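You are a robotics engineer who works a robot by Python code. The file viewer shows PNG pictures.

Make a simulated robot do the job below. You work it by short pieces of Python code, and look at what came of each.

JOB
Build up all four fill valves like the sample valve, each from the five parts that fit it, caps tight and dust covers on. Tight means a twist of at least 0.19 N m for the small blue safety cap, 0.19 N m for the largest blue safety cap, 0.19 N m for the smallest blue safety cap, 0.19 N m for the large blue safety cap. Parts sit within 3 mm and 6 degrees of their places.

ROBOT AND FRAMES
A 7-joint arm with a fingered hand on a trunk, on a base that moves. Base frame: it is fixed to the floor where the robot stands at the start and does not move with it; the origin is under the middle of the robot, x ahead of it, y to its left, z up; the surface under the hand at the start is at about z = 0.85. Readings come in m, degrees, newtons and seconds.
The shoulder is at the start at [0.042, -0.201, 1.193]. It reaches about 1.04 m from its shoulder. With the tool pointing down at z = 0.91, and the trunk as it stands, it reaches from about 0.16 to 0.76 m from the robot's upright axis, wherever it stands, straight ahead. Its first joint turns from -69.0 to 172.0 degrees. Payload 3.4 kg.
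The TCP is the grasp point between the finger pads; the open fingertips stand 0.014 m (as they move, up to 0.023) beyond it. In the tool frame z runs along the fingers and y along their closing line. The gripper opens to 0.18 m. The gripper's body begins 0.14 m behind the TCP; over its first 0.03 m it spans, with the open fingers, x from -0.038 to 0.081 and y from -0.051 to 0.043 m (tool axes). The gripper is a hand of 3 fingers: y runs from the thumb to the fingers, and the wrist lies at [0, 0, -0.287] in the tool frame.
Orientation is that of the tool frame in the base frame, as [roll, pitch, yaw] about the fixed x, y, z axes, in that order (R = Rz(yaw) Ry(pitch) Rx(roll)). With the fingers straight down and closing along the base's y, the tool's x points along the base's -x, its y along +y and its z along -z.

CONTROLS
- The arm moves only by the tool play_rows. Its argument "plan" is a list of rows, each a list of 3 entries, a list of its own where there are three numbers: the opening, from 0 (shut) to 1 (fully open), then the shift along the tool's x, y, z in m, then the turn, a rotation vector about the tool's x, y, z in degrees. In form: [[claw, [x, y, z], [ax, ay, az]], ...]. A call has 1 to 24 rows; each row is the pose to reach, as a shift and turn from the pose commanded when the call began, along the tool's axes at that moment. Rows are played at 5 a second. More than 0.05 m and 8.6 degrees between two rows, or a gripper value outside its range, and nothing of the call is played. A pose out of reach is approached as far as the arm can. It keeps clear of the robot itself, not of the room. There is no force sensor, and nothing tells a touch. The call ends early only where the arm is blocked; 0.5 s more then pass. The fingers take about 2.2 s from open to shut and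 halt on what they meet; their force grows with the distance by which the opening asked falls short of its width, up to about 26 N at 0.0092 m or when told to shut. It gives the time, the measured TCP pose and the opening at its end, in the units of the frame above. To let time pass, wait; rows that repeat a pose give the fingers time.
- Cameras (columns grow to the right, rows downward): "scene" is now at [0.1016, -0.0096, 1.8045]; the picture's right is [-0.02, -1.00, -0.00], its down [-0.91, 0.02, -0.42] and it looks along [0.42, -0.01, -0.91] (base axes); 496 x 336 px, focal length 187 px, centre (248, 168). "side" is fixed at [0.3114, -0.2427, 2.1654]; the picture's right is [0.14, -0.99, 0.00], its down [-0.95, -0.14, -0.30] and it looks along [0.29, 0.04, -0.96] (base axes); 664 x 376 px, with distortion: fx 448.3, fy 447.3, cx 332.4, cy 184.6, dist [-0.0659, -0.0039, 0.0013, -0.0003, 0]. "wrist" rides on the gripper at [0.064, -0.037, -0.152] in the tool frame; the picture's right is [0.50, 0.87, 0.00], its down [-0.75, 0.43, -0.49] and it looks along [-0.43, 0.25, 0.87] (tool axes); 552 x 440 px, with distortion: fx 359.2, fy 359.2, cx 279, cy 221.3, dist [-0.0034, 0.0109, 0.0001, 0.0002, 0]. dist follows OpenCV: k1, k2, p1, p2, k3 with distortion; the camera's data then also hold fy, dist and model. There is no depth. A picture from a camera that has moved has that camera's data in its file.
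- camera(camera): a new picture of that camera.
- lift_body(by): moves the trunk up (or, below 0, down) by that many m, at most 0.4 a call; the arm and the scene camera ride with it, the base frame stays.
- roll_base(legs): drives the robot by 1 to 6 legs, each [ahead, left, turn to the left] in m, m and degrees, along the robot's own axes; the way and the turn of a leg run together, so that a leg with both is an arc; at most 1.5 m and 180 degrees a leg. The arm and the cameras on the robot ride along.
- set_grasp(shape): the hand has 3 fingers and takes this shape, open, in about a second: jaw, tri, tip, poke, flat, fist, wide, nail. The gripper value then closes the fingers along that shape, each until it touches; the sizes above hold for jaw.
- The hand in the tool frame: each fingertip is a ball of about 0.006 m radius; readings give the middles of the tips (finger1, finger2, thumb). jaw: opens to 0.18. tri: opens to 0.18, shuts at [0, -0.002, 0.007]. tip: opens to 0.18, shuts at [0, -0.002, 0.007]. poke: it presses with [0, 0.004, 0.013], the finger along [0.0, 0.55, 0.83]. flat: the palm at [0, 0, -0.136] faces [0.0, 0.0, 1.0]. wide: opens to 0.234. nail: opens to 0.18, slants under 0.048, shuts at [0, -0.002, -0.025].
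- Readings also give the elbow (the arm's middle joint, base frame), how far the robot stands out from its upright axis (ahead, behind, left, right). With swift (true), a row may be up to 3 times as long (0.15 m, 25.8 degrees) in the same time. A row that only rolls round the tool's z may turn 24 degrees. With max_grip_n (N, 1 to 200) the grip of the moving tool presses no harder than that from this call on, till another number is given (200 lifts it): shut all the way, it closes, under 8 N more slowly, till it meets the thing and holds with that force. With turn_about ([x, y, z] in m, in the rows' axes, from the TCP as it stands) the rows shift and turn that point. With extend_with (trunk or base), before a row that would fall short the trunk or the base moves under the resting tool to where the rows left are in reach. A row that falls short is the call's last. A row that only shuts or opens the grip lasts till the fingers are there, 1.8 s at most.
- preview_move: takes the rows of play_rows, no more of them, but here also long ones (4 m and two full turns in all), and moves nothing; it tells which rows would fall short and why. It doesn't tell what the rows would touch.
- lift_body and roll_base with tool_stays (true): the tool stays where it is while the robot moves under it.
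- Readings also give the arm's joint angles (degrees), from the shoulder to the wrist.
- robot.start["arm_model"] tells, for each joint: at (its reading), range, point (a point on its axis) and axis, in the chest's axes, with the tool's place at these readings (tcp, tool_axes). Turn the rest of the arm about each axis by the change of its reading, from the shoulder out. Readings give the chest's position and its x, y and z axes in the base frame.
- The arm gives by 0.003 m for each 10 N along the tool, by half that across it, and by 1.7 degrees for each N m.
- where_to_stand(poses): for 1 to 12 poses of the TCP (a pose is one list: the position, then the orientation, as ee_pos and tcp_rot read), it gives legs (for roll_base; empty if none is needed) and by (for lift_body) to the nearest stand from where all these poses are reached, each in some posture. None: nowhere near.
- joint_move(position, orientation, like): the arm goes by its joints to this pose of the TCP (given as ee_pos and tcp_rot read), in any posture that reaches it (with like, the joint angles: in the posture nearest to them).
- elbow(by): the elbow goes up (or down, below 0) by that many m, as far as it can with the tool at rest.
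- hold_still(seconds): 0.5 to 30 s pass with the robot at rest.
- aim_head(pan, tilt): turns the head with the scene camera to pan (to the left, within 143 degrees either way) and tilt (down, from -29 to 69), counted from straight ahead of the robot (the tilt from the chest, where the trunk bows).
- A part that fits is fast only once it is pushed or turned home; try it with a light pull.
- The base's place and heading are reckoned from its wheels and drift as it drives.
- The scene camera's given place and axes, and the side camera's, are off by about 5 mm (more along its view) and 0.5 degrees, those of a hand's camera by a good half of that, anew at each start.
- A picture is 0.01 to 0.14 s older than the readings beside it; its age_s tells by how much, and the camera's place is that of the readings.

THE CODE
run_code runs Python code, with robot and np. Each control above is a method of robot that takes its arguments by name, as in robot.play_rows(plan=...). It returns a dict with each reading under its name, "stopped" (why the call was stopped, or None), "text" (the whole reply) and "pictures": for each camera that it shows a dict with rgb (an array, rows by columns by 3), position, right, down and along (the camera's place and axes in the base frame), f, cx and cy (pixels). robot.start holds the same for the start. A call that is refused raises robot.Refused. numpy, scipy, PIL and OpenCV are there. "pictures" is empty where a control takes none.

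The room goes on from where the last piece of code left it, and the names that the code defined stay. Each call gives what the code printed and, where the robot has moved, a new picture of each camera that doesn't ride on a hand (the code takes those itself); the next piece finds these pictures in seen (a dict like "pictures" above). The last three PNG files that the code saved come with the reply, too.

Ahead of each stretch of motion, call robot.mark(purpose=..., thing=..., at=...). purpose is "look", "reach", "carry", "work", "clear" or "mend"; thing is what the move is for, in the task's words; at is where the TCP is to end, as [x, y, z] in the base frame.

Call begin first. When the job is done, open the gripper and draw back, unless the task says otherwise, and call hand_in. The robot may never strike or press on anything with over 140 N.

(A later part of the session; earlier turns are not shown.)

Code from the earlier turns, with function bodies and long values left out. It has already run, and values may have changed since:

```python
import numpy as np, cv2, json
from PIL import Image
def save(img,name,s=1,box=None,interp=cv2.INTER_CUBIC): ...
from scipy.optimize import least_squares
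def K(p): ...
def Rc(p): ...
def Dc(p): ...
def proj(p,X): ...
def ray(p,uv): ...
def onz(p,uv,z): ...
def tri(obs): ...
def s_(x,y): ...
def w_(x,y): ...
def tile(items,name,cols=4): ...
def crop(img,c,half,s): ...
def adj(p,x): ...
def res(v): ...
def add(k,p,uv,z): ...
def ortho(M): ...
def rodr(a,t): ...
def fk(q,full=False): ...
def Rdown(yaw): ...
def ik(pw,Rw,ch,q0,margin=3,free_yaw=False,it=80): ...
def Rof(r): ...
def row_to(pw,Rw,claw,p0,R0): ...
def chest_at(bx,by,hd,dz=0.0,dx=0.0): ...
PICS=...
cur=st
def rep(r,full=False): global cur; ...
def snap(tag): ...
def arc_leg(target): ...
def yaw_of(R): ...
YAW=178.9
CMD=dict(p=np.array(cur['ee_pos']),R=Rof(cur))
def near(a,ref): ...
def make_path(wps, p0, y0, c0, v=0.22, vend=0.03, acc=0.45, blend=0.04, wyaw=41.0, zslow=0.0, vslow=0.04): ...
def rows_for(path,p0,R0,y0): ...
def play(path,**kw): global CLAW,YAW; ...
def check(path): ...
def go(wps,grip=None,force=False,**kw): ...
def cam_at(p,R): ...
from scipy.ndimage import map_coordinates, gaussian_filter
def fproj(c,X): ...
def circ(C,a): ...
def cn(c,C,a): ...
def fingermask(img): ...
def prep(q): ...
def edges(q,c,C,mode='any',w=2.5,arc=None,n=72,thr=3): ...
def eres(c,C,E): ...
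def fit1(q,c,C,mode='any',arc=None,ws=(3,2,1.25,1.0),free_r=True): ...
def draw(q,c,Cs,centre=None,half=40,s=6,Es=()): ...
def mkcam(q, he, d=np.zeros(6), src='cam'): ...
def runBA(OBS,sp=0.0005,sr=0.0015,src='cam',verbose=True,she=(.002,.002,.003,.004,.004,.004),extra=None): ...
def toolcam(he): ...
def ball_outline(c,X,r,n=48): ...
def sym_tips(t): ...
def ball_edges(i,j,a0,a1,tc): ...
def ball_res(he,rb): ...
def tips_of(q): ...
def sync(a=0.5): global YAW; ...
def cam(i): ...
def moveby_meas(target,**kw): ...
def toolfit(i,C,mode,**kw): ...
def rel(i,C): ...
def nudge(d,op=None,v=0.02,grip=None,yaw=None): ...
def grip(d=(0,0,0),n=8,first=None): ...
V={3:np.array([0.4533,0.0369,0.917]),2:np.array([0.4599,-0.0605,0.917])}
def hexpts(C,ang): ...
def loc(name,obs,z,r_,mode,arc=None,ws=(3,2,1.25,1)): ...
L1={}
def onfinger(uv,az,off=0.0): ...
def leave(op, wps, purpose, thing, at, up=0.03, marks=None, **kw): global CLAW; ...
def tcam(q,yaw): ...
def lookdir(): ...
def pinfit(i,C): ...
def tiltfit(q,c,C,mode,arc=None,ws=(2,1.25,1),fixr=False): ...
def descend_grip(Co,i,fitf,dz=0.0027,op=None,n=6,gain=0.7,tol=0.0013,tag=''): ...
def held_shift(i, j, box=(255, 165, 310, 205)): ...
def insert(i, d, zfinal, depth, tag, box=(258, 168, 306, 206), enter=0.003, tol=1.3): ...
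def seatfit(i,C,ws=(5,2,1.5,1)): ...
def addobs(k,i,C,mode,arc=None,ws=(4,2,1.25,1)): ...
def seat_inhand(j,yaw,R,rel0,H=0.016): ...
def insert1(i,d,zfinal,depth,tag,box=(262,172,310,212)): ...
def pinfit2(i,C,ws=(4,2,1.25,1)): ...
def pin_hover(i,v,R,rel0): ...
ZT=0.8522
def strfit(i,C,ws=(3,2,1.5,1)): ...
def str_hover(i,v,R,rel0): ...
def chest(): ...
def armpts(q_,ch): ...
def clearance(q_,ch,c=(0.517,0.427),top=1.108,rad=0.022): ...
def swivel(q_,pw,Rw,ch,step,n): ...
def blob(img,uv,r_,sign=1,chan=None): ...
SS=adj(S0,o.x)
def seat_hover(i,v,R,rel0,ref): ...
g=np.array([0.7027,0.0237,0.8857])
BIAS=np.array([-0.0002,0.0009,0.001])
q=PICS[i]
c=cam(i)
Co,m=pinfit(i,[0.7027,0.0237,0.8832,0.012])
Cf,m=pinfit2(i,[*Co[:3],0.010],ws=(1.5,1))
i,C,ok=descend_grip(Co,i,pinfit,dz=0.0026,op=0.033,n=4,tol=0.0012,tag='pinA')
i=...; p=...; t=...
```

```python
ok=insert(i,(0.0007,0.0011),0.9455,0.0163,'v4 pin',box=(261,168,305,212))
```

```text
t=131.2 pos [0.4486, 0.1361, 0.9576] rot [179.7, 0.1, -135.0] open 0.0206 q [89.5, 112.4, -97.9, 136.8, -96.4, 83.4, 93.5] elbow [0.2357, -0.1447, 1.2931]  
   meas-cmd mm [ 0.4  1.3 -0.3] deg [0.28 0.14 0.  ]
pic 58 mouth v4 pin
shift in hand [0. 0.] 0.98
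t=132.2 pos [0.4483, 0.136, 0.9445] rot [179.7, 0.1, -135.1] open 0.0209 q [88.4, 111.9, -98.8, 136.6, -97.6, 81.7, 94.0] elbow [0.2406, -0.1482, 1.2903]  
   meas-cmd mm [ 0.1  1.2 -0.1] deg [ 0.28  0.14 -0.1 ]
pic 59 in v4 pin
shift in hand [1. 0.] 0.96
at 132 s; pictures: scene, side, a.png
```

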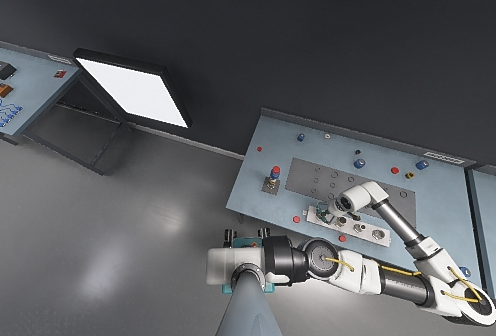

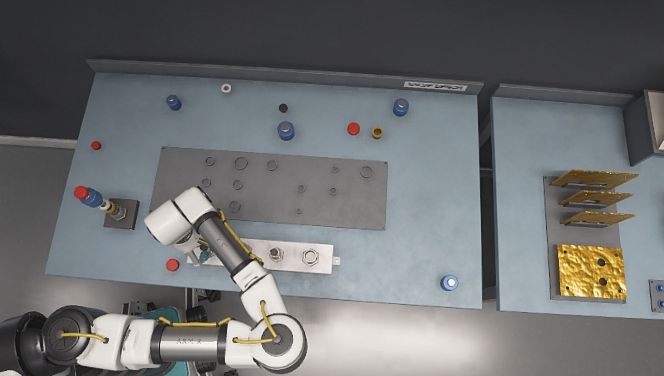

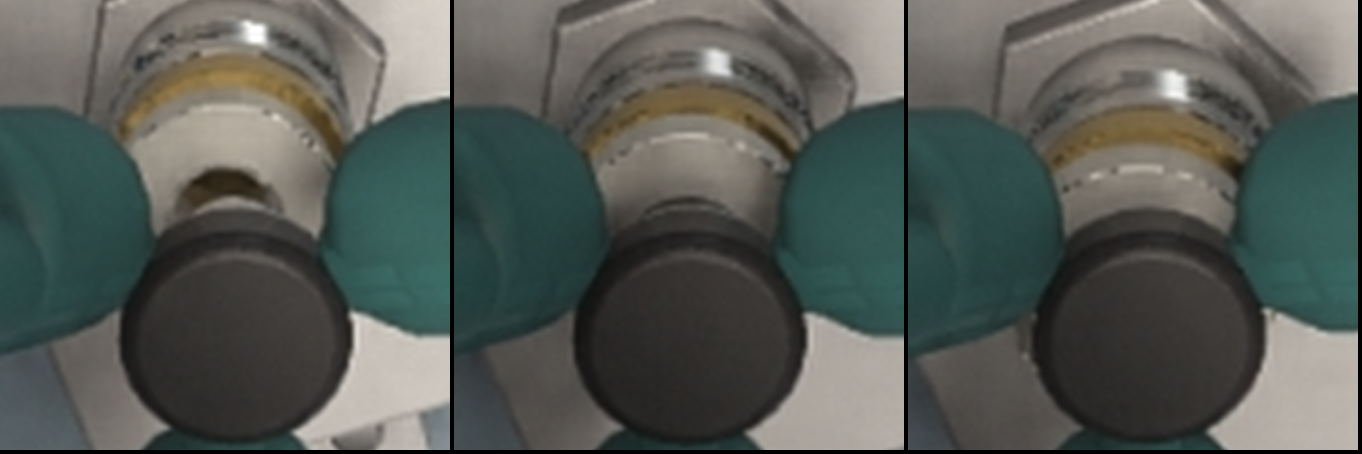

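```python
q=PICS[54]; c=cam(54)
X=onz(c,w_(352,580),ZT); d=(X-c['position'])[:2]; d/=np.linalg.norm(d); c0=X[:2]+0.026*d
Bb,E,m=fit1(q,c,[*c0,ZT,0.026],[0.8,0.5,-0.2],arc=(0,85),ws=(5,3,1.5,1)); print('foot',Bb,m)
def zfit(q,c,xy,z0,r0,mode,arc,ws=(4,2,1.25,1)):
    C=np.array([*xy,z0,r0])
    for w in ws:
        E=edges(q,c,C,mode,w,arc); x=least_squares(lambda x:eres(c,C+[0,0,x[0]*1e-3,x[1]*1e-3],E),[0.,0.],loss='cauchy',f_scale=0.35).x*1e-3; C=C+[0,0,x[0],x[1]]
    return C,np.median(abs(eres(c,C,E)))
for z in (0.90,0.905,0.91,0.915,0.92): print(z,fproj(c,[*Bb[:2],z])*2)
Bt,m=zfit(q,c,Bb[:2],0.902,0.025,[0.8,0.5,-0.2],(125,35)); print('blue top',Bt,m)
Nt,m=zfit(q,c,Bb[:2],0.913,0.014,'any',(180,90)); print('nipple',Nt,m)
Image.fromarray(draw(q,c,[Bb,Bt,Nt],centre=(171,335),half=60,s=9)).save('a.png')
save(PICS[55]['pic']['rgb'],'b.png',2)
for nm,uv,z in (('capA',s_(423,146),0.913),('capB',s_(766,229),0.913),('capC',s_(1115,158),0.913),('capD',(451.5,283.5),0.913),('redD',s_(197,286),0.865),('redA',s_(970,235),0.865),('redB',s_(674,687),0.865),('redC',s_(426,645),0.865),('ringC',s_(588,114),0.868),('pinD',s_(760,173),0.878),('bushA',s_(1043,244),0.882)):
    L1[nm]=onz(SS,uv,z); print(nm,L1[nm])
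```

```text
foot [ 0.8516 -0.0189  0.8522  0.0256] 0.19712241428244243
0.9 [[323.3491 730.2788]]
0.905 [[318.9413 743.0759]]
0.91 [[314.3646 756.3599]]
0.915 [[309.6085 770.1599]]
0.92 [[304.6618 784.5075]]
numpy/_core/fromnumeric.py:3860: RuntimeWarning: Mean of empty slice.
  return _methods._mean(a, axis=axis, dtype=dtype,
numpy/_core/_methods.py:144: RuntimeWarning: invalid value encountered in scalar divide
  ret = ret.dtype.type(ret / rcount)
blue top [ 0.8516 -0.0189  0.902   0.025 ] nan
nipple [ 0.8516 -0.0189  0.913   0.0158] 0.21288874939186234
capA [0.8951 0.3553 0.913 ]
capB [ 0.8488 -0.0208  0.913 ]
capC [ 0.9797 -0.3675  0.913 ]
capD [ 0.443  -0.5575  0.913 ]
redD [0.724  0.5809 0.865 ]
redA [ 0.8929 -0.2278  0.865 ]
redB [ 0.3847 -0.0059  0.865 ]
redC [0.3893 0.2415 0.865 ]
ringC [0.9788 0.2047 0.868 ]
pinD [0.928  0.0029 0.878 ]
bushA [ 0.8856 -0.3049  0.882 ]
at 132 s; pictures: a.png, b.png
```

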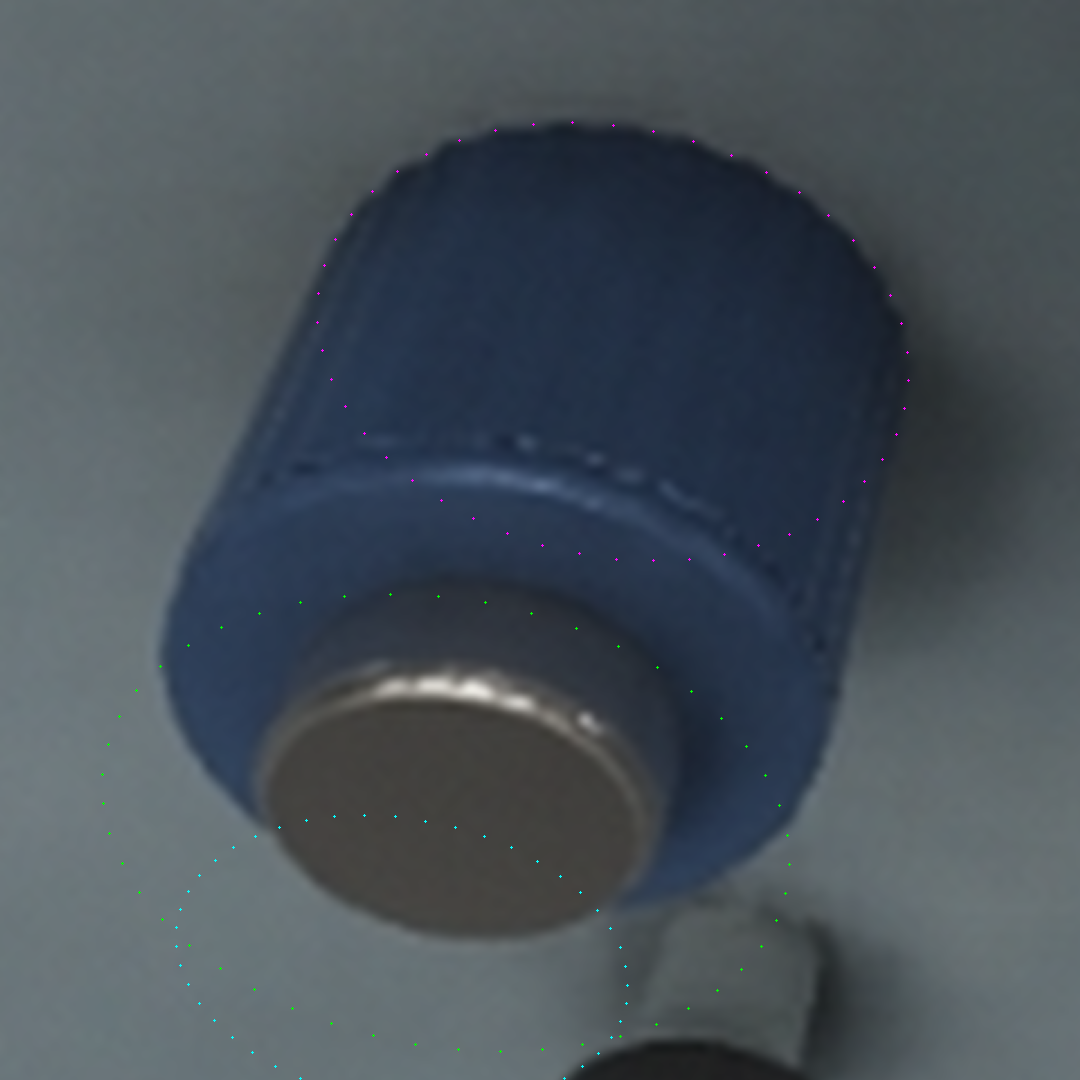

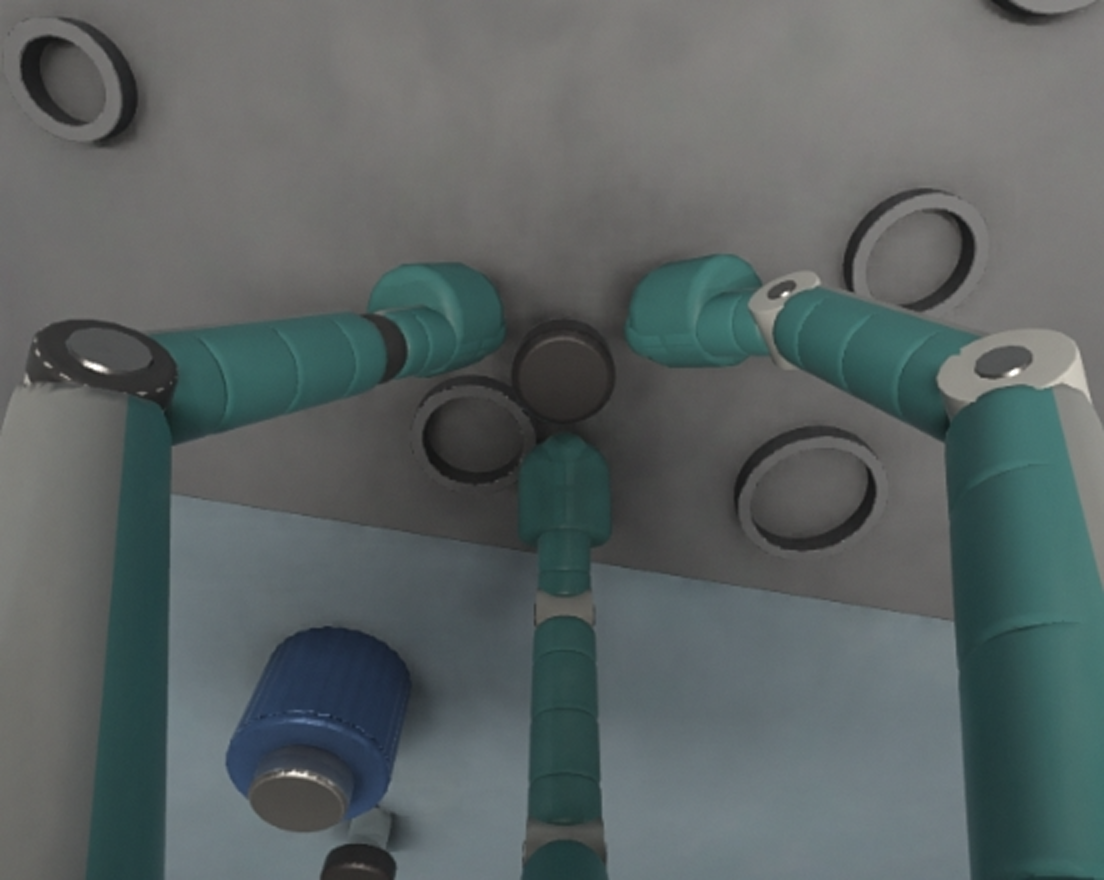

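```python
ims=[]
for j in (54,55):
    q=PICS[j]; c=cam(j)
    Bb,E,m=fit1(q,c,[0.8516,-0.0189,ZT,0.0256],[0.8,0.5,-0.2],arc=(0,85),ws=(3,1.5,1)); print('foot',Bb,m)
    Bt,m=zfit(q,c,Bb[:2],0.8905,0.025,[0.8,0.5,-0.2],(240,45)); print('blue top',Bt,m)
    Nt,m=zfit(q,c,Bb[:2],0.9015,0.014,'any',(180,90)); print('nipple',Nt,m)
    ims.append(draw(q,c,[Bb,Bt,Nt,[*Bb[:2],Bt[2]+0.001,Nt[3]]],centre=fproj(c,[*Bb[:2],0.878])[0],half=58,s=6))
tile(ims,'a.png',2)
q=PICS[5]; c=cam(5)
Image.fromarray(draw(q,c,[[0.517,0.427,z,r_] for z,r_ in((1.030,0.0235),(1.070,0.0235),(1.081,0.012))],centre=(395,390),half=60,s=6)).save('b.png')
```

```text
foot [ 0.8516 -0.0189  0.8522  0.0256] 0.1960515811200717
blue top [ 0.8516 -0.0189  0.8896  0.0254] 0.11460771464261196
nipple [ 0.8516 -0.0189  0.9007  0.0136] 0.14523467035025386
foot [ 0.8511 -0.019   0.8522  0.0254] 0.18982022973001483
blue top [ 0.8511 -0.019   0.8896  0.0254] 0.22672774984038002
nipple [ 0.8511 -0.019   0.9001  0.0143] 0.1570452860919613
at 132 s; pictures: a.png, b.png
```

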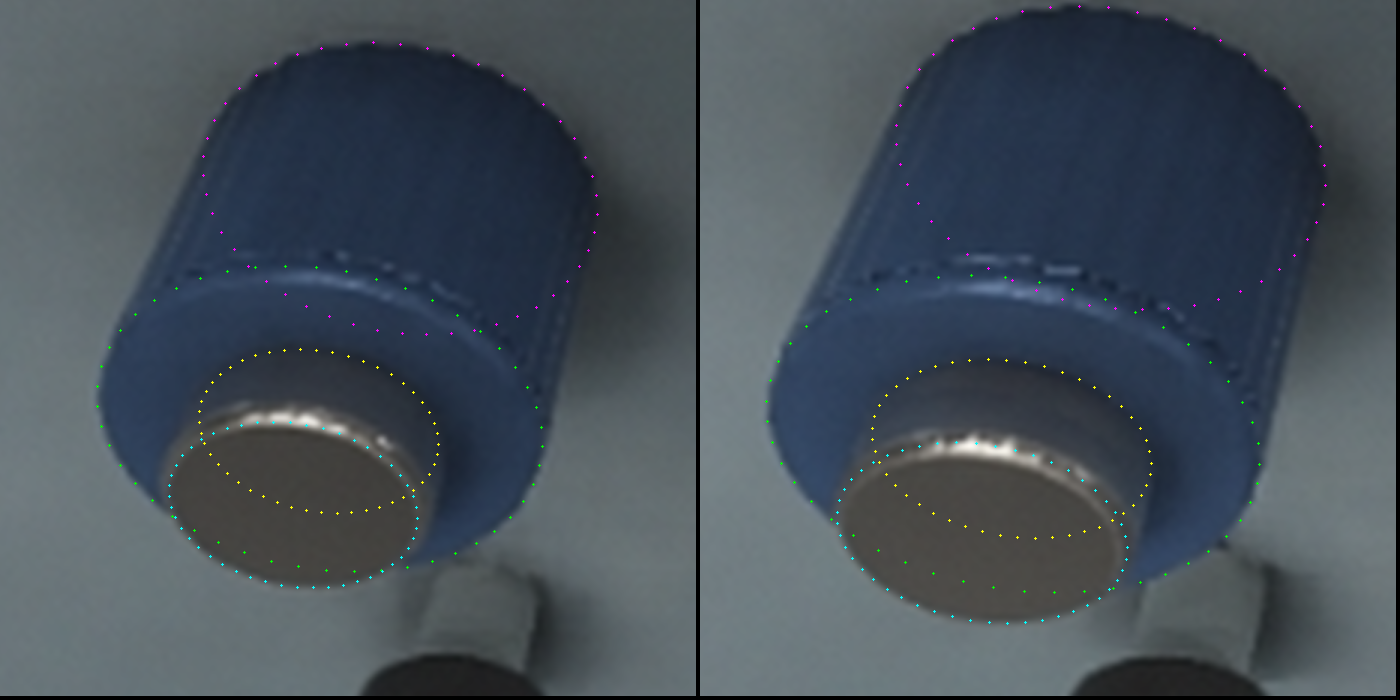

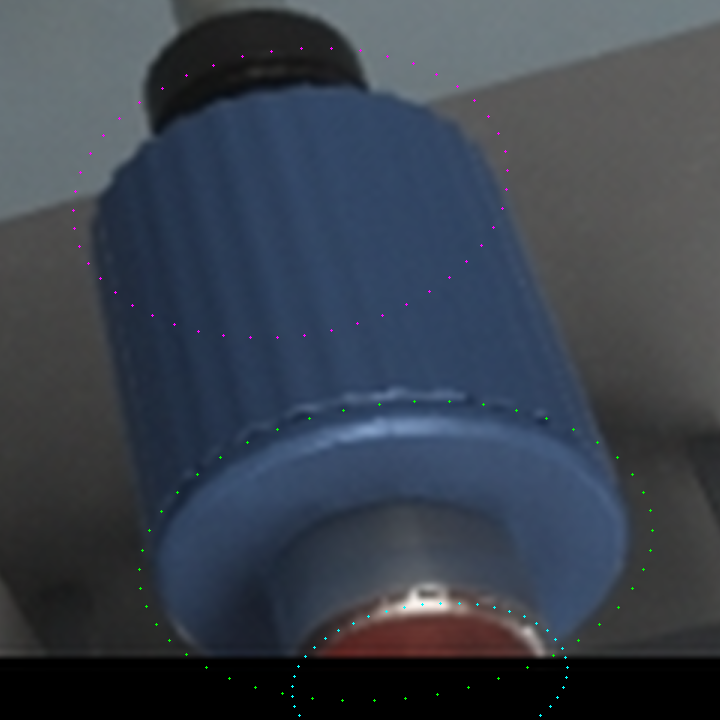

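```python
RB={1:0.018,2:0.014,3:0.020,4:0.016}; HEXA=3.7; ZB=0.881
def hexfit(i,v,xy=None,Rh=None,ws=(5,2.5,1.25),free=False,zb=None):
    q=PICS[i]; c=cam(i); im,mask=prep(q); xy=np.array(V[v][:2] if xy is None else xy,float); Rh=RB[v]+0.008 if Rh is None else Rh; zb=ZB if zb is None else zb
    def pts_(xy,Rh,ang=HEXA):
        Hc=hexpts([*xy,zb,Rh],ang); out=[]
        for k in range(6):
            a,b=Hc[k],Hc[(k+1)%6]
            for t in np.linspace(0.12,0.88,12): out.append((a+(b-a)*t,b-a))
        return np.array([o[0] for o in out]),np.array([o[1] for o in out])
    for w in ws:
        X,T=pts_(xy,Rh); nrm=np.c_[T[:,1],-T[:,0],0*T[:,0]]; nrm/=np.linalg.norm(nrm,axis=1,keepdims=True)
        vis=((c['position']-X)*nrm).sum(1)>0.004
        u=fproj(c,X); t=fproj(c,X+T*0.01)-u; t/=np.linalg.norm(t,axis=1,keepdims=True); nn=np.c_[t[:,1],-t[:,0]]; nn*=np.sign(((fproj(c,X+nrm*0.001)-u)*nn).sum(1))[:,None]
        s=np.arange(-w-.5,w+.51,0.25); Y=u[:,None]+s[None,:,None]*nn[:,None]
        L=map_coordinates(im.mean(2),[Y[...,1],Y[...,0]],order=1,mode='nearest'); g_=L[:,4:]-L[:,:-4]; ss=s[2:-2]; k=np.clip(np.argmax(g_*np.exp(-.5*(ss/(1.5*w))**2),1),1,len(ss)-2); I=np.arange(len(u))
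        g0,g1,g2=g_[I,k-1],g_[I,k],g_[I,k+1]; e=u+(ss[k]+0.25*np.clip(0.5*(g0-g2)/np.minimum(g0-2*g1+g2,-1e-6),-1,1))[:,None]*nn
        ok=vis&(g1>6)&(e[:,0]>2)&(e[:,0]<549)&(e[:,1]>2)&(e[:,1]<437); ok&=~mask[np.clip(e[:,1].astype(int),0,439),np.clip(e[:,0].astype(int),0,551)]
        f=lambda x:((fproj(c,pts_(xy+x[:2]*1e-3,Rh+free*x[2]*1e-3)[0][ok])-e[ok])*nn[ok]).sum(1)
        x=least_squares(lambda x:np.r_[f(x),x*0.03],np.zeros(3),loss='cauchy',f_scale=0.4).x; m=np.median(abs(f(x))); xy=xy+x[:2]*1e-3; Rh=Rh+free*x[2]*1e-3
    return xy,Rh,m,int(ok.sum()),e[ok]
for i,v,ref in [(11,3,(0.4534,0.0371)),(12,3,(0.4528,0.0375)),(19,3,(0.4538,0.0377)),(24,3,(0.4542,0.0384)),(3,3,V[3][:2]),(29,2,(0.4600,-0.0590)),(35,2,(0.4608,-0.0602)),(40,2,(0.4612,-0.0605)),(3,2,V[2][:2]),(46,4,(0.4473,0.1355)),(52,4,(0.4469,0.1356)),(57,4,(0.4479,0.137)),(4,4,V[4][:2]),(29,1,(0.4666,-0.1568))]:
    xy,Rh,m,n,e=hexfit(i,v); xy2,Rh2,m2,_,_=hexfit(i,v,free=True); d=xy-ref; lk=(np.array(ref)-cam(i)['position'][:2]); lk/=np.linalg.norm(lk)
    print(i,v,xy,'along/side mm',np.round([d@lk*1e3,(d[1]*lk[0]-d[0]*lk[1])*1e3],2),round(m,2),n,'| free R',round(Rh2*1e3,1),np.round((xy2-ref)*1e3,1))
```

```text
11 3 [0.4536 0.0374] along/side mm [0.38 0.03] 0.06 24 | free R 27.6 [ 0.1 -0. ]
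12 3 [0.4529 0.0375] along/side mm [ 0.03 -0.07] 0.12 24 | free R 27.8 [-0.  -0.2]
19 3 [0.4542 0.0377] along/side mm [ 0.26 -0.33] 0.14 24 | free R 27.5 [ 0.2 -0.4]
24 3 [0.4532 0.0384] along/side mm [-0.54  0.78] 0.08 24 | free R 27.2 [-1.3 -0.7]
3 3 [0.4537 0.0376] along/side mm [ 0.81 -0.14] 0.1 24 | free R 27.6 [0.2 0.4]
29 2 [ 0.4611 -0.0595] along/side mm [-1.17  0.12] 0.15 36 | free R 22.2 [ 0.8 -0.4]
35 2 [ 0.4607 -0.06  ] along/side mm [ 0.04 -0.17] 0.06 15 | free R 22.5 [-0.5  0.3]
40 2 [ 0.4609 -0.0605] along/side mm [ 0.25 -0.04] 0.13 24 | free R 22.5 [-0.7 -0.1]
3 2 [ 0.46   -0.0602] along/side mm [0.3  0.13] 0.15 36 | free R 22.3 [0.4 0.5]
46 4 [0.4474 0.1353] along/side mm [-0.14 -0.14] 0.1 24 | free R 23.8 [ 0.  -0.3]
52 4 [0.4469 0.1351] along/side mm [-0.51  0.05] 0.18 34 | free R 24.3 [-0.1 -0.2]
57 4 [0.447  0.1361] along/side mm [-1.05  0.66] 0.07 24 | free R 23.5 [-1.1 -1.3]
4 4 [0.4472 0.1356] along/side mm [ 0.52 -0.24] 0.16 36 | free R 24.2 [0.  0.9]
29 1 [ 0.4675 -0.1574] along/side mm [-0.1   1.13] 0.16 22 | free R 26.7 [ 0.6 -1.3]
at 132 s; pictures: none, as the robot has not moved
```

```python
g=np.array([0.8513,-0.019,0.885]); t=g-BIAS; p=CMD['p']
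r=leave(0.038,[([p[0],p[1],0.982],None,None),([t[0],t[1],0.975],345,0.068),([t[0],t[1],0.918],None,None)],'reach','largest blue safety cap',g,marks='small black-headed pin',blend=[0.02,0.035],zslow=0.012,vslow=0.03,vend=0.015)
BLUE=[0.8,0.5,-0.2]
def capfit(i,C,ws=(4,2,1.25,1)):
    # C: the boss's top; its outline on the far side
    C2,E,m=fit1(PICS[i],cam(i),C,[-0.8,-0.2,0.7],ws=ws); return C2,m
i=snap('hover capB'); q=PICS[i]; c=cam(i)
Co,m=capfit(i,[0.8513,-0.019,0.9005,0.0143],ws=(6,3,1.5,1)); print(Co,m,rel(i,Co)*1e3)
Bb,E,m=fit1(q,c,[Co[0],Co[1],ZT,0.0255],BLUE,arc=(0,45),ws=(3,1.5,1),free_r=False); print('foot',Bb,m)
Bt,E,m=fit1(q,c,[Co[0],Co[1],0.8896,0.0254],BLUE,arc=(180,95),ws=(3,1.5,1)); print('shoulder',Bt,m)
Image.fromarray(draw(q,c,[Co,Bb,Bt],half=90,s=5)).save('b.png')
```

```text
t=133.5 pos [0.4481, 0.1361, 0.9445] rot [179.7, 0.2, -135.0] open 0.0362 q [88.4, 111.9, -98.8, 136.7, -97.6, 81.7, 94.0] elbow [0.2417, -0.1454, 1.2913]  
   meas-cmd mm [-0.1  1.3 -0.1] deg [0.35 0.07 0.  ]
t=138.1 pos [0.8539, -0.0177, 0.917] rot [-179.9, 0.0, -15.1] open 0.0656 q [84.3, 67.4, -97.0, 37.6, -81.3, 79.8, -81.6] elbow [0.4971, -0.0061, 1.2671]  
   meas-cmd mm [ 2.4  2.2 -1. ] deg [ 0.1  -0.03 -0.1 ]
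pic 60 hover capB
[ 0.8527 -0.0181  0.9005  0.0132] 0.14939271076401217 [ -1.2268  -0.4401 -16.5   ]
foot [ 0.853  -0.0183  0.8522  0.0255] 0.07642628108183175
shoulder [ 0.8526 -0.0183  0.8896  0.0253] 0.10167693481992639
at 138 s; pictures: scene, side, b.png
```

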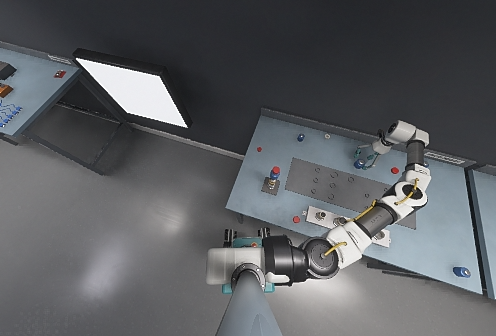

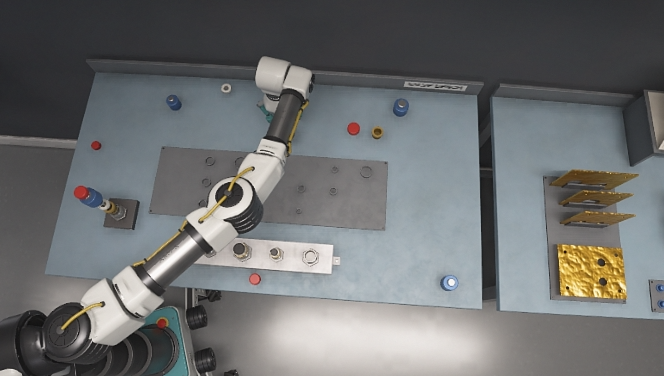

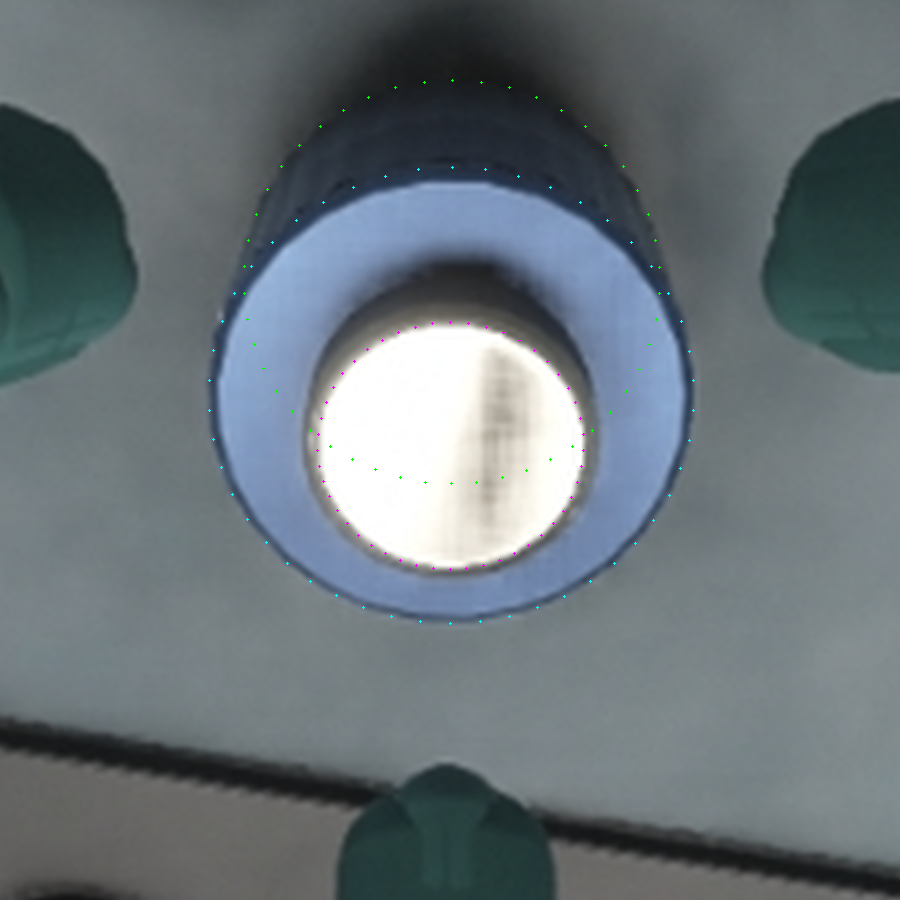

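```python
def shfit(i,C,ws=(4,2,1.25,1)):
    C2,E,m=fit1(PICS[i],cam(i),C,BLUE,arc=(180,100),ws=ws); return C2,m
def capfull(j,yaw,R,rel0):
    q=PICS[j]; cc=tcam(q,yaw)
    S_,_,m1=fit1(q,cc,[*rel0,R+0.0053],'any',arc=(180,105),ws=(2.5,1.5,1))
    F_,_,m2=fit1(q,cc,[S_[0],S_[1],S_[2]-0.0374,R+0.0055],BLUE,arc=(0,42),ws=(2.5,1.5,1),free_r=False)
    N_,_,m3=fit1(q,cc,[S_[0],S_[1],S_[2]+0.0109,R-0.0068],[-0.8,-0.2,0.7],ws=(2,1.5,1))
    print(j,'shoulder',(S_*1e3).round(1),round(m1,2),'foot',(F_*1e3).round(1),round(m2,2),'boss',(N_*1e3).round(1),round(m3,2))
    return S_,F_,N_,draw(q,cc,[S_,F_,N_],centre=(281,180),half=85,s=4)
i,C,ok=descend_grip(Bt,i,shfit,dz=-0.0036,op=0.062,n=12,tol=0.0016,gain=0.6,tag='capB')
o=[capfull(j,YAW,0.02,rel(j,C)) for j in (i-1,i)]; tile([x[3] for x in o],'a.png',2)
```

```text
t=139.3 pos [0.8525, -0.0194, 0.8851] rot [-179.8, 0.1, -15.1] open 0.0627 q [79.9, 66.3, -96.5, 35.7, -79.2, 76.7, -82.7] elbow [0.4999, 0.0009, 1.2548]  
   meas-cmd mm [ 1.8  0.8 -1.1] deg [ 0.22  0.04 -0.1 ]
pic 61 at capB
[ 0.8523 -0.0185  0.8896  0.0254] 0.12 [-0.1842  0.8711  4.5   ]
t=141.4 pos [0.8511, -0.0184, 0.8859] rot [-179.8, 0.0, -15.1] open 0.047 q [80.1, 66.8, -96.5, 36.7, -79.4, 76.7, -82.2] elbow [0.499, -0.0054, 1.2566]  
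   meas-cmd mm [ 0.4  1.8 -0.3] deg [ 0.19 -0.05 -0.1 ]
[[0.0242, 0.0143, 0.0078], [-0.024, 0.015, 0.007], [0.0008, -0.0291, 0.006]]
pic 62 grip capB
[ 0.8505 -0.0183  0.8896  0.0256] 0.15 [-0.6232  0.076   3.7   ]
61 shoulder [-0.6  1.4  4.5 24.8] 0.13 foot [  0.2   0.8 -32.9  25.5] 0.24 boss [-0.2  0.9 15.4 13.2] 0.2
62 shoulder [-0.8 -0.   3.7 24.6] 0.13 foot [ -0.8  -0.  -33.7  25.5] 9 boss [-0.7  0.1 14.6 13.3] 0.21
at 141 s; pictures: scene, side, a.png
```

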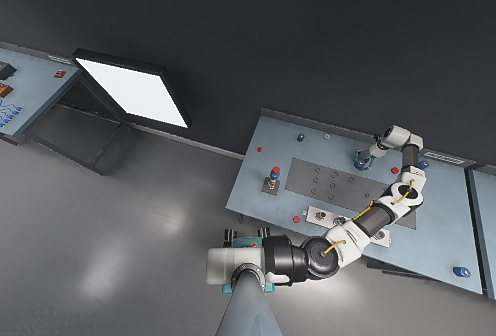

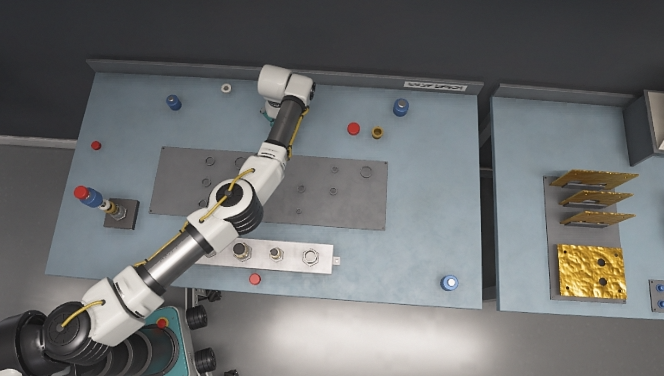

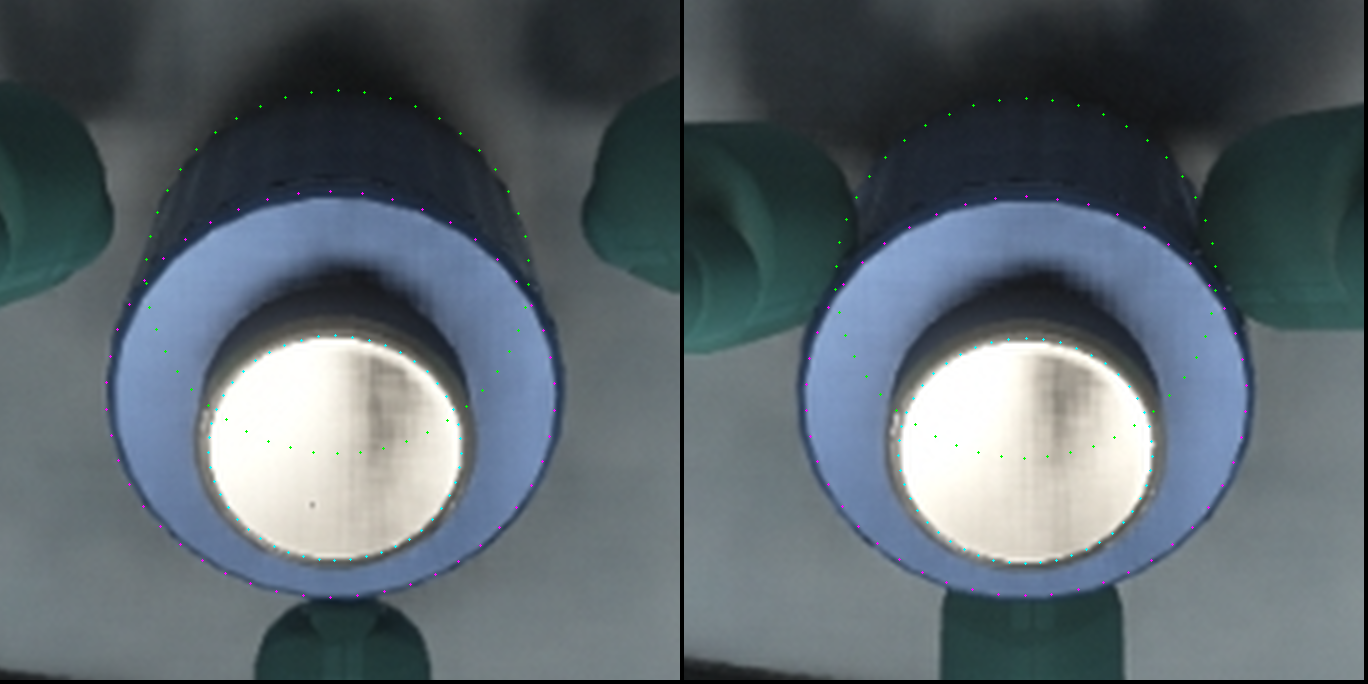

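```python
V[3]=np.array([0.4536,0.0374,0.9168]); V[2]=np.array([0.4602,-0.0602,0.9168])
def rot2(v,deg): a=np.radians(deg); return np.r_[np.array([[np.cos(a),-np.sin(a)],[np.sin(a),np.cos(a)]])@np.array(v[:2]),np.array(v[2:])]
robot.mark(purpose='carry',thing='largest blue safety cap',at=[0.4536,0.0374,0.945])
rel1=rot2([-0.0007,0.0001,0.004],455-YAW); p=CMD['p']; t=V[3]-[rel1[0],rel1[1],0]-BIAS
r=go([([p[0],p[1],0.97],355,None),([t[0],t[1],1.008],455,None),([t[0],t[1],0.982],None,None)],blend=[0.05,0.022],zslow=0.012,vslow=0.03,vend=0.015); print(r['fingertips'])
def cap_hover(i,v,rel0):
    q=PICS[i]; c=cam(i); p=q['p']; S_,F_,N_,im=capfull(i,yaw_of(q['R']),RB[v],rel0)
    xy,Rh,m,n,e=hexfit(i,v); print('hex',xy,round(m,2),n)
    W=lambda C:np.r_[p+q['R']@Rdown(yaw_of(q['R'])).T@C[:3],C[3]]
    print('foot',W(F_),'shoulder',W(S_),'boss',W(N_))
    im=draw(q,c,[W(S_),W(F_),W(N_),[*xy,0.9168,RB[v]]],centre=(281,170),half=90,s=5).copy()
    for x in (e-[281,170]+90)*5: cv2.circle(im,tuple(int(round(a)) for a in x),2,(255,0,0),-1)
    Image.fromarray(im).save('b.png'); return xy,W(F_),W(S_),W(N_)
i=snap('hover v3 cap'); xy,F_,S_,N_=cap_hover(i,3,rel1); save(PICS[i]['pic']['rgb'],'a.png',2)
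```

```text
t=146.1 pos [0.4537, 0.0392, 0.9821] rot [-179.8, -0.4, 94.8] open 0.0466 q [93.3, 125.5, -95.9, 128.3, -93.5, 88.1, -158.1] elbow [0.1474, -0.1442, 1.2928]  
   meas-cmd mm [0.  2.  0.1] deg [ 0.38  0.23 -0.2 ]
[[0.0242, 0.0143, 0.0078], [-0.0238, 0.0139, 0.0065], [0.0008, -0.0291, 0.006]]
pic 63 hover v3 cap
63 shoulder [-0.  -0.4  4.  25.4] 0.17 foot [ -0.5   0.2 -33.4  25.5] 0.21 boss [-0.2  0.  14.9 13.6] 0.25
hex [0.4539 0.0391] 0.11 24
foot [0.4531 0.0396 0.9487 0.0255] shoulder [0.4537 0.0388 0.9861 0.0254] boss [0.4536 0.0391 0.997  0.0136]
at 146 s; pictures: scene, side, b.png, a.png
```

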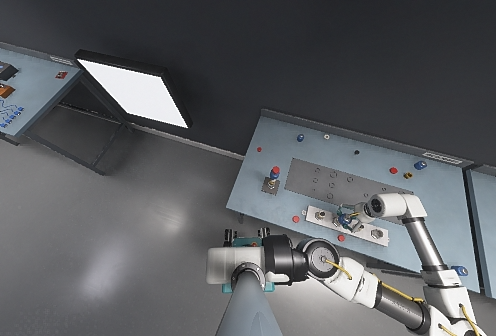

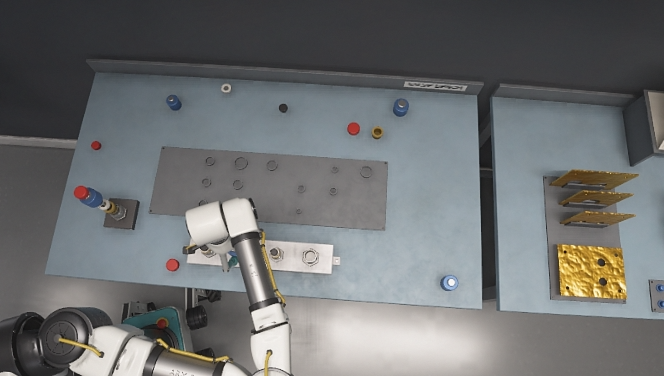

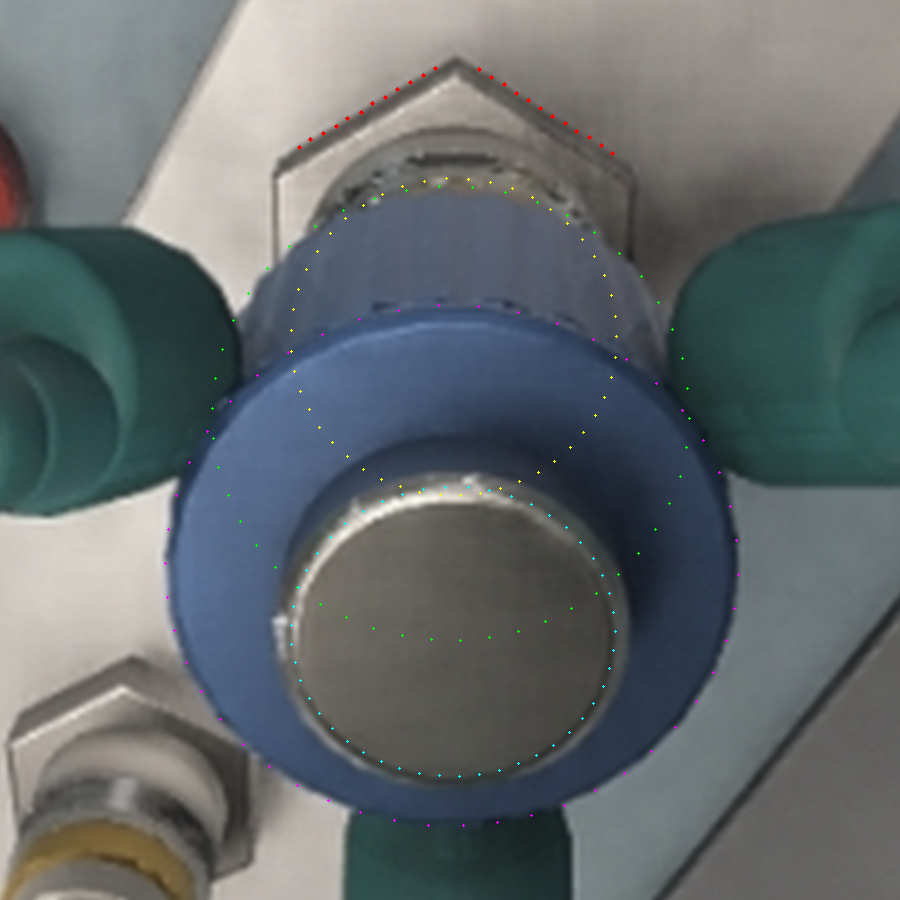

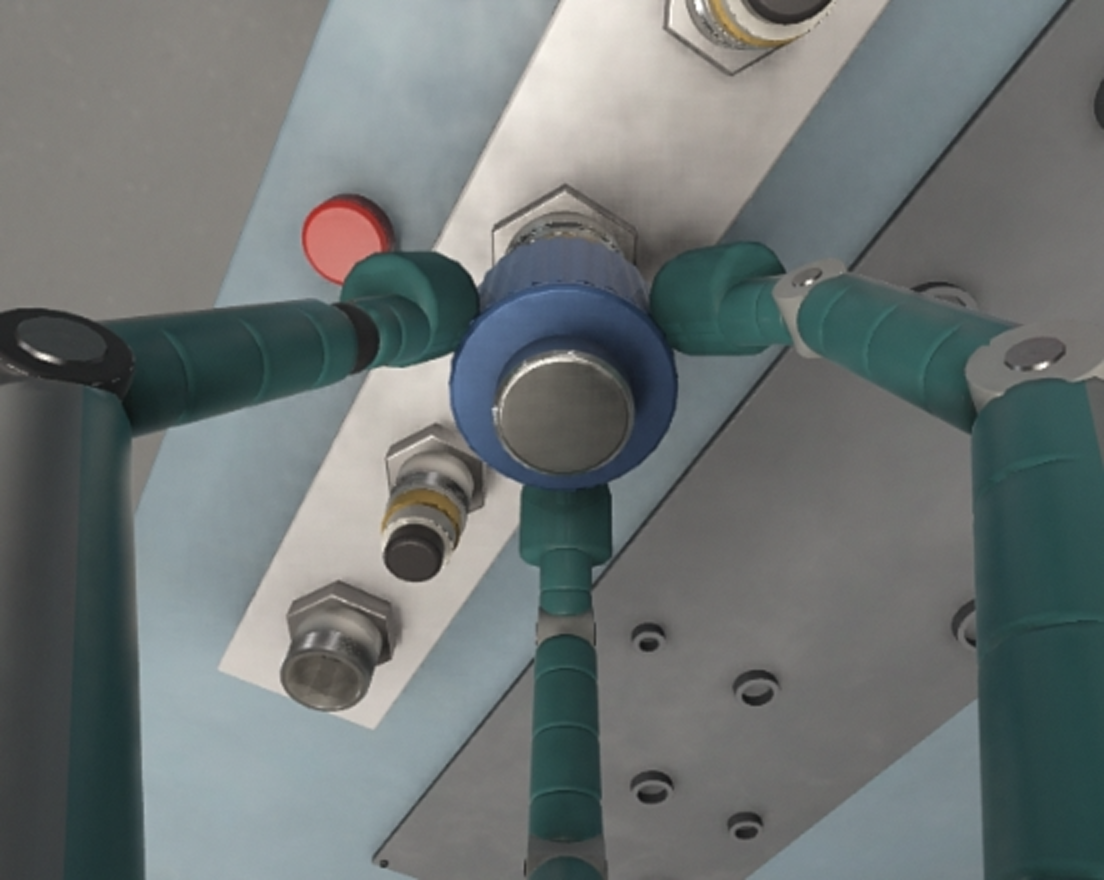

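```python
def capstate(i,i0,v,rel0):
    q=PICS[i]; y=yaw_of(q['R']); S_,F_,N_,im=capfull(i,y,RB[v],rel0); xy,Rh,m,n,e=hexfit(i,v)
    s,cf=held_shift(i0,i,(240,168,325,245)); print('  shift',s,cf,'hex',xy,round(m,2),n,'foot z',round(q['p'][2]+F_[2],4),'tips',cur['fingertips']); return im
i0=i; p=CMD['p']+[0.0003,0,0]
r=go([([p[0],p[1],0.970],None,None),([p[0],p[1],0.9145+0.0334-0.0005],None,None)],v=0.04,vend=0.01,zslow=0.012,vslow=0.018,blend=0.003)
i=snap('on v3 cap'); im=capstate(i,i0,3,(0,-0.0003,0.004))
tile([crop(PICS[k]['pic']['rgb'],(281,170),85,4) for k in (i0,i)],'a.png',2)
```

```text
t=148.0 pos [0.4547, 0.039, 0.9498] rot [-179.8, -0.3, 94.8] open 0.0466 q [92.7, 124.6, -101.3, 127.4, -96.9, 83.1, -157.7] elbow [0.1566, -0.147, 1.2871]  
   meas-cmd mm [0.7 1.8 2.4] deg [ 0.28  0.22 -0.2 ]
pic 64 on v3 cap
64 shoulder [-0.  -0.4  4.  25.5] 0.15 foot [ -0.6  -0.7 -33.4  25.5] 0.8 boss [-0.1  0.1 14.9 13.6] 0.26
  shift [0. 0.] 0.95 hex [0.4537 0.0384] 0.1 22 foot z 0.9164 tips [[0.0242, 0.0143, 0.0078], [-0.0238, 0.0139, 0.0065], [0.0008, -0.0291, 0.006]]
at 148 s; pictures: scene, side, a.png
```

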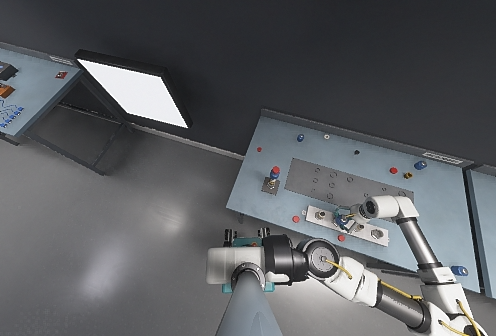

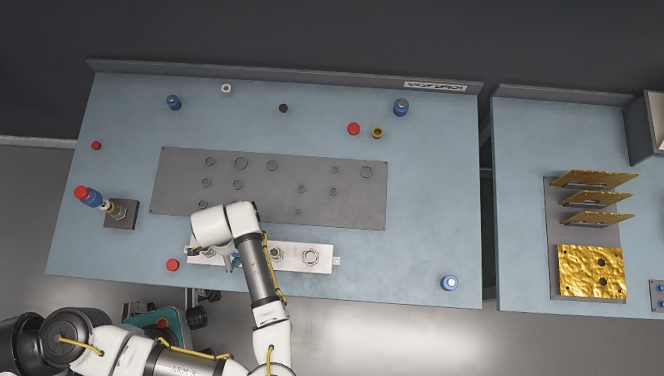

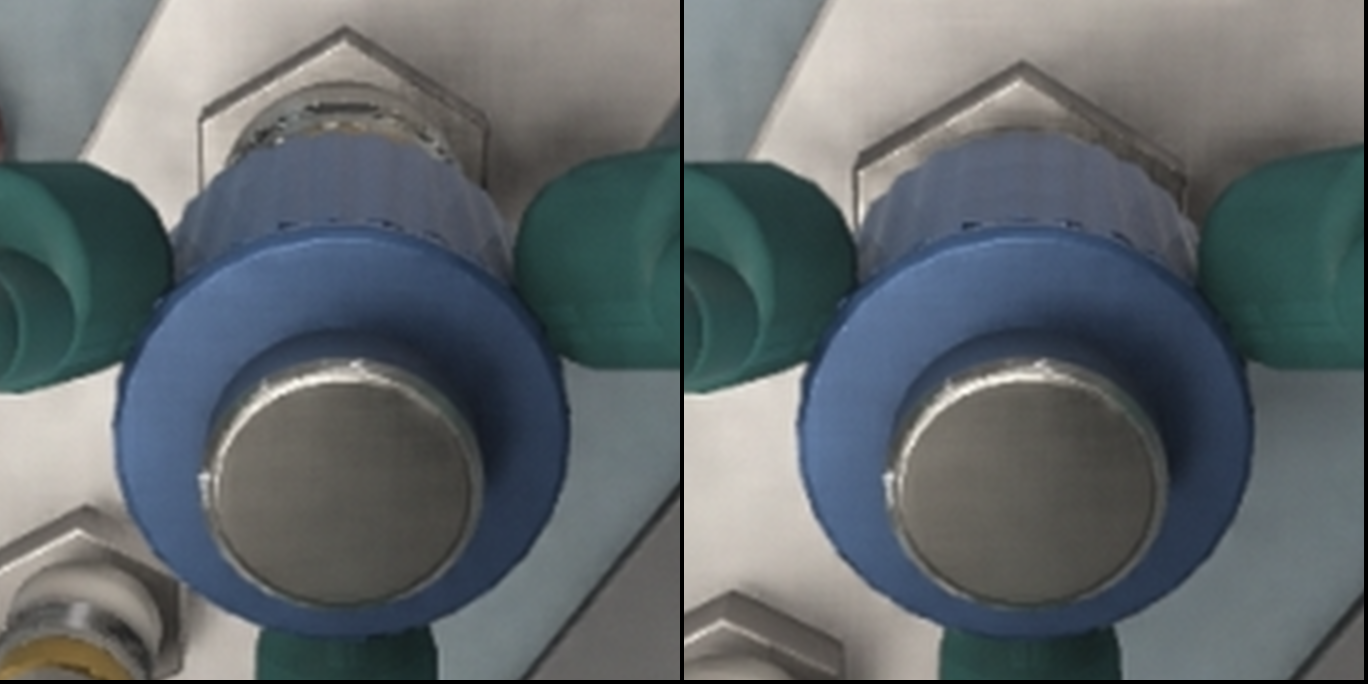

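```python
p=CMD['p']+[-0.0005,-0.0003,-0.006]
r=go([(p,None,None)],v=0.015,vend=0.008)
i=snap('on v3 cap 2'); im=capstate(i,i0,3,(0,-0.0003,0.004))
tile([crop(PICS[k]['pic']['rgb'],(281,170),85,4) for k in (i-1,i)],'a.png',2)
```

```text
t=149.0 pos [0.4557, 0.0388, 0.9454] rot [-179.9, -0.3, 94.8] open 0.0473 q [92.5, 124.7, -101.9, 127.3, -97.3, 82.4, -157.8] elbow [0.1545, -0.1471, 1.2888]  
   meas-cmd mm [2.2 1.9 4. ] deg [ 0.29  0.13 -0.2 ]
pic 65 on v3 cap 2
65 shoulder [-0.3 -0.9  4.  25.6] 0.16 foot [ -0.5  -0.9 -33.4  25.5] 0.35 boss [-0.5 -0.4 14.9 13.7] 0.24
  shift [-1.25  0.25] 0.92 hex [0.455  0.0386] 0.08 23 foot z 0.912 tips [[0.0246, 0.0133, 0.007], [-0.0238, 0.0139, 0.0065], [0.0008, -0.0291, 0.006]]
at 149 s; pictures: scene, side, a.png
```

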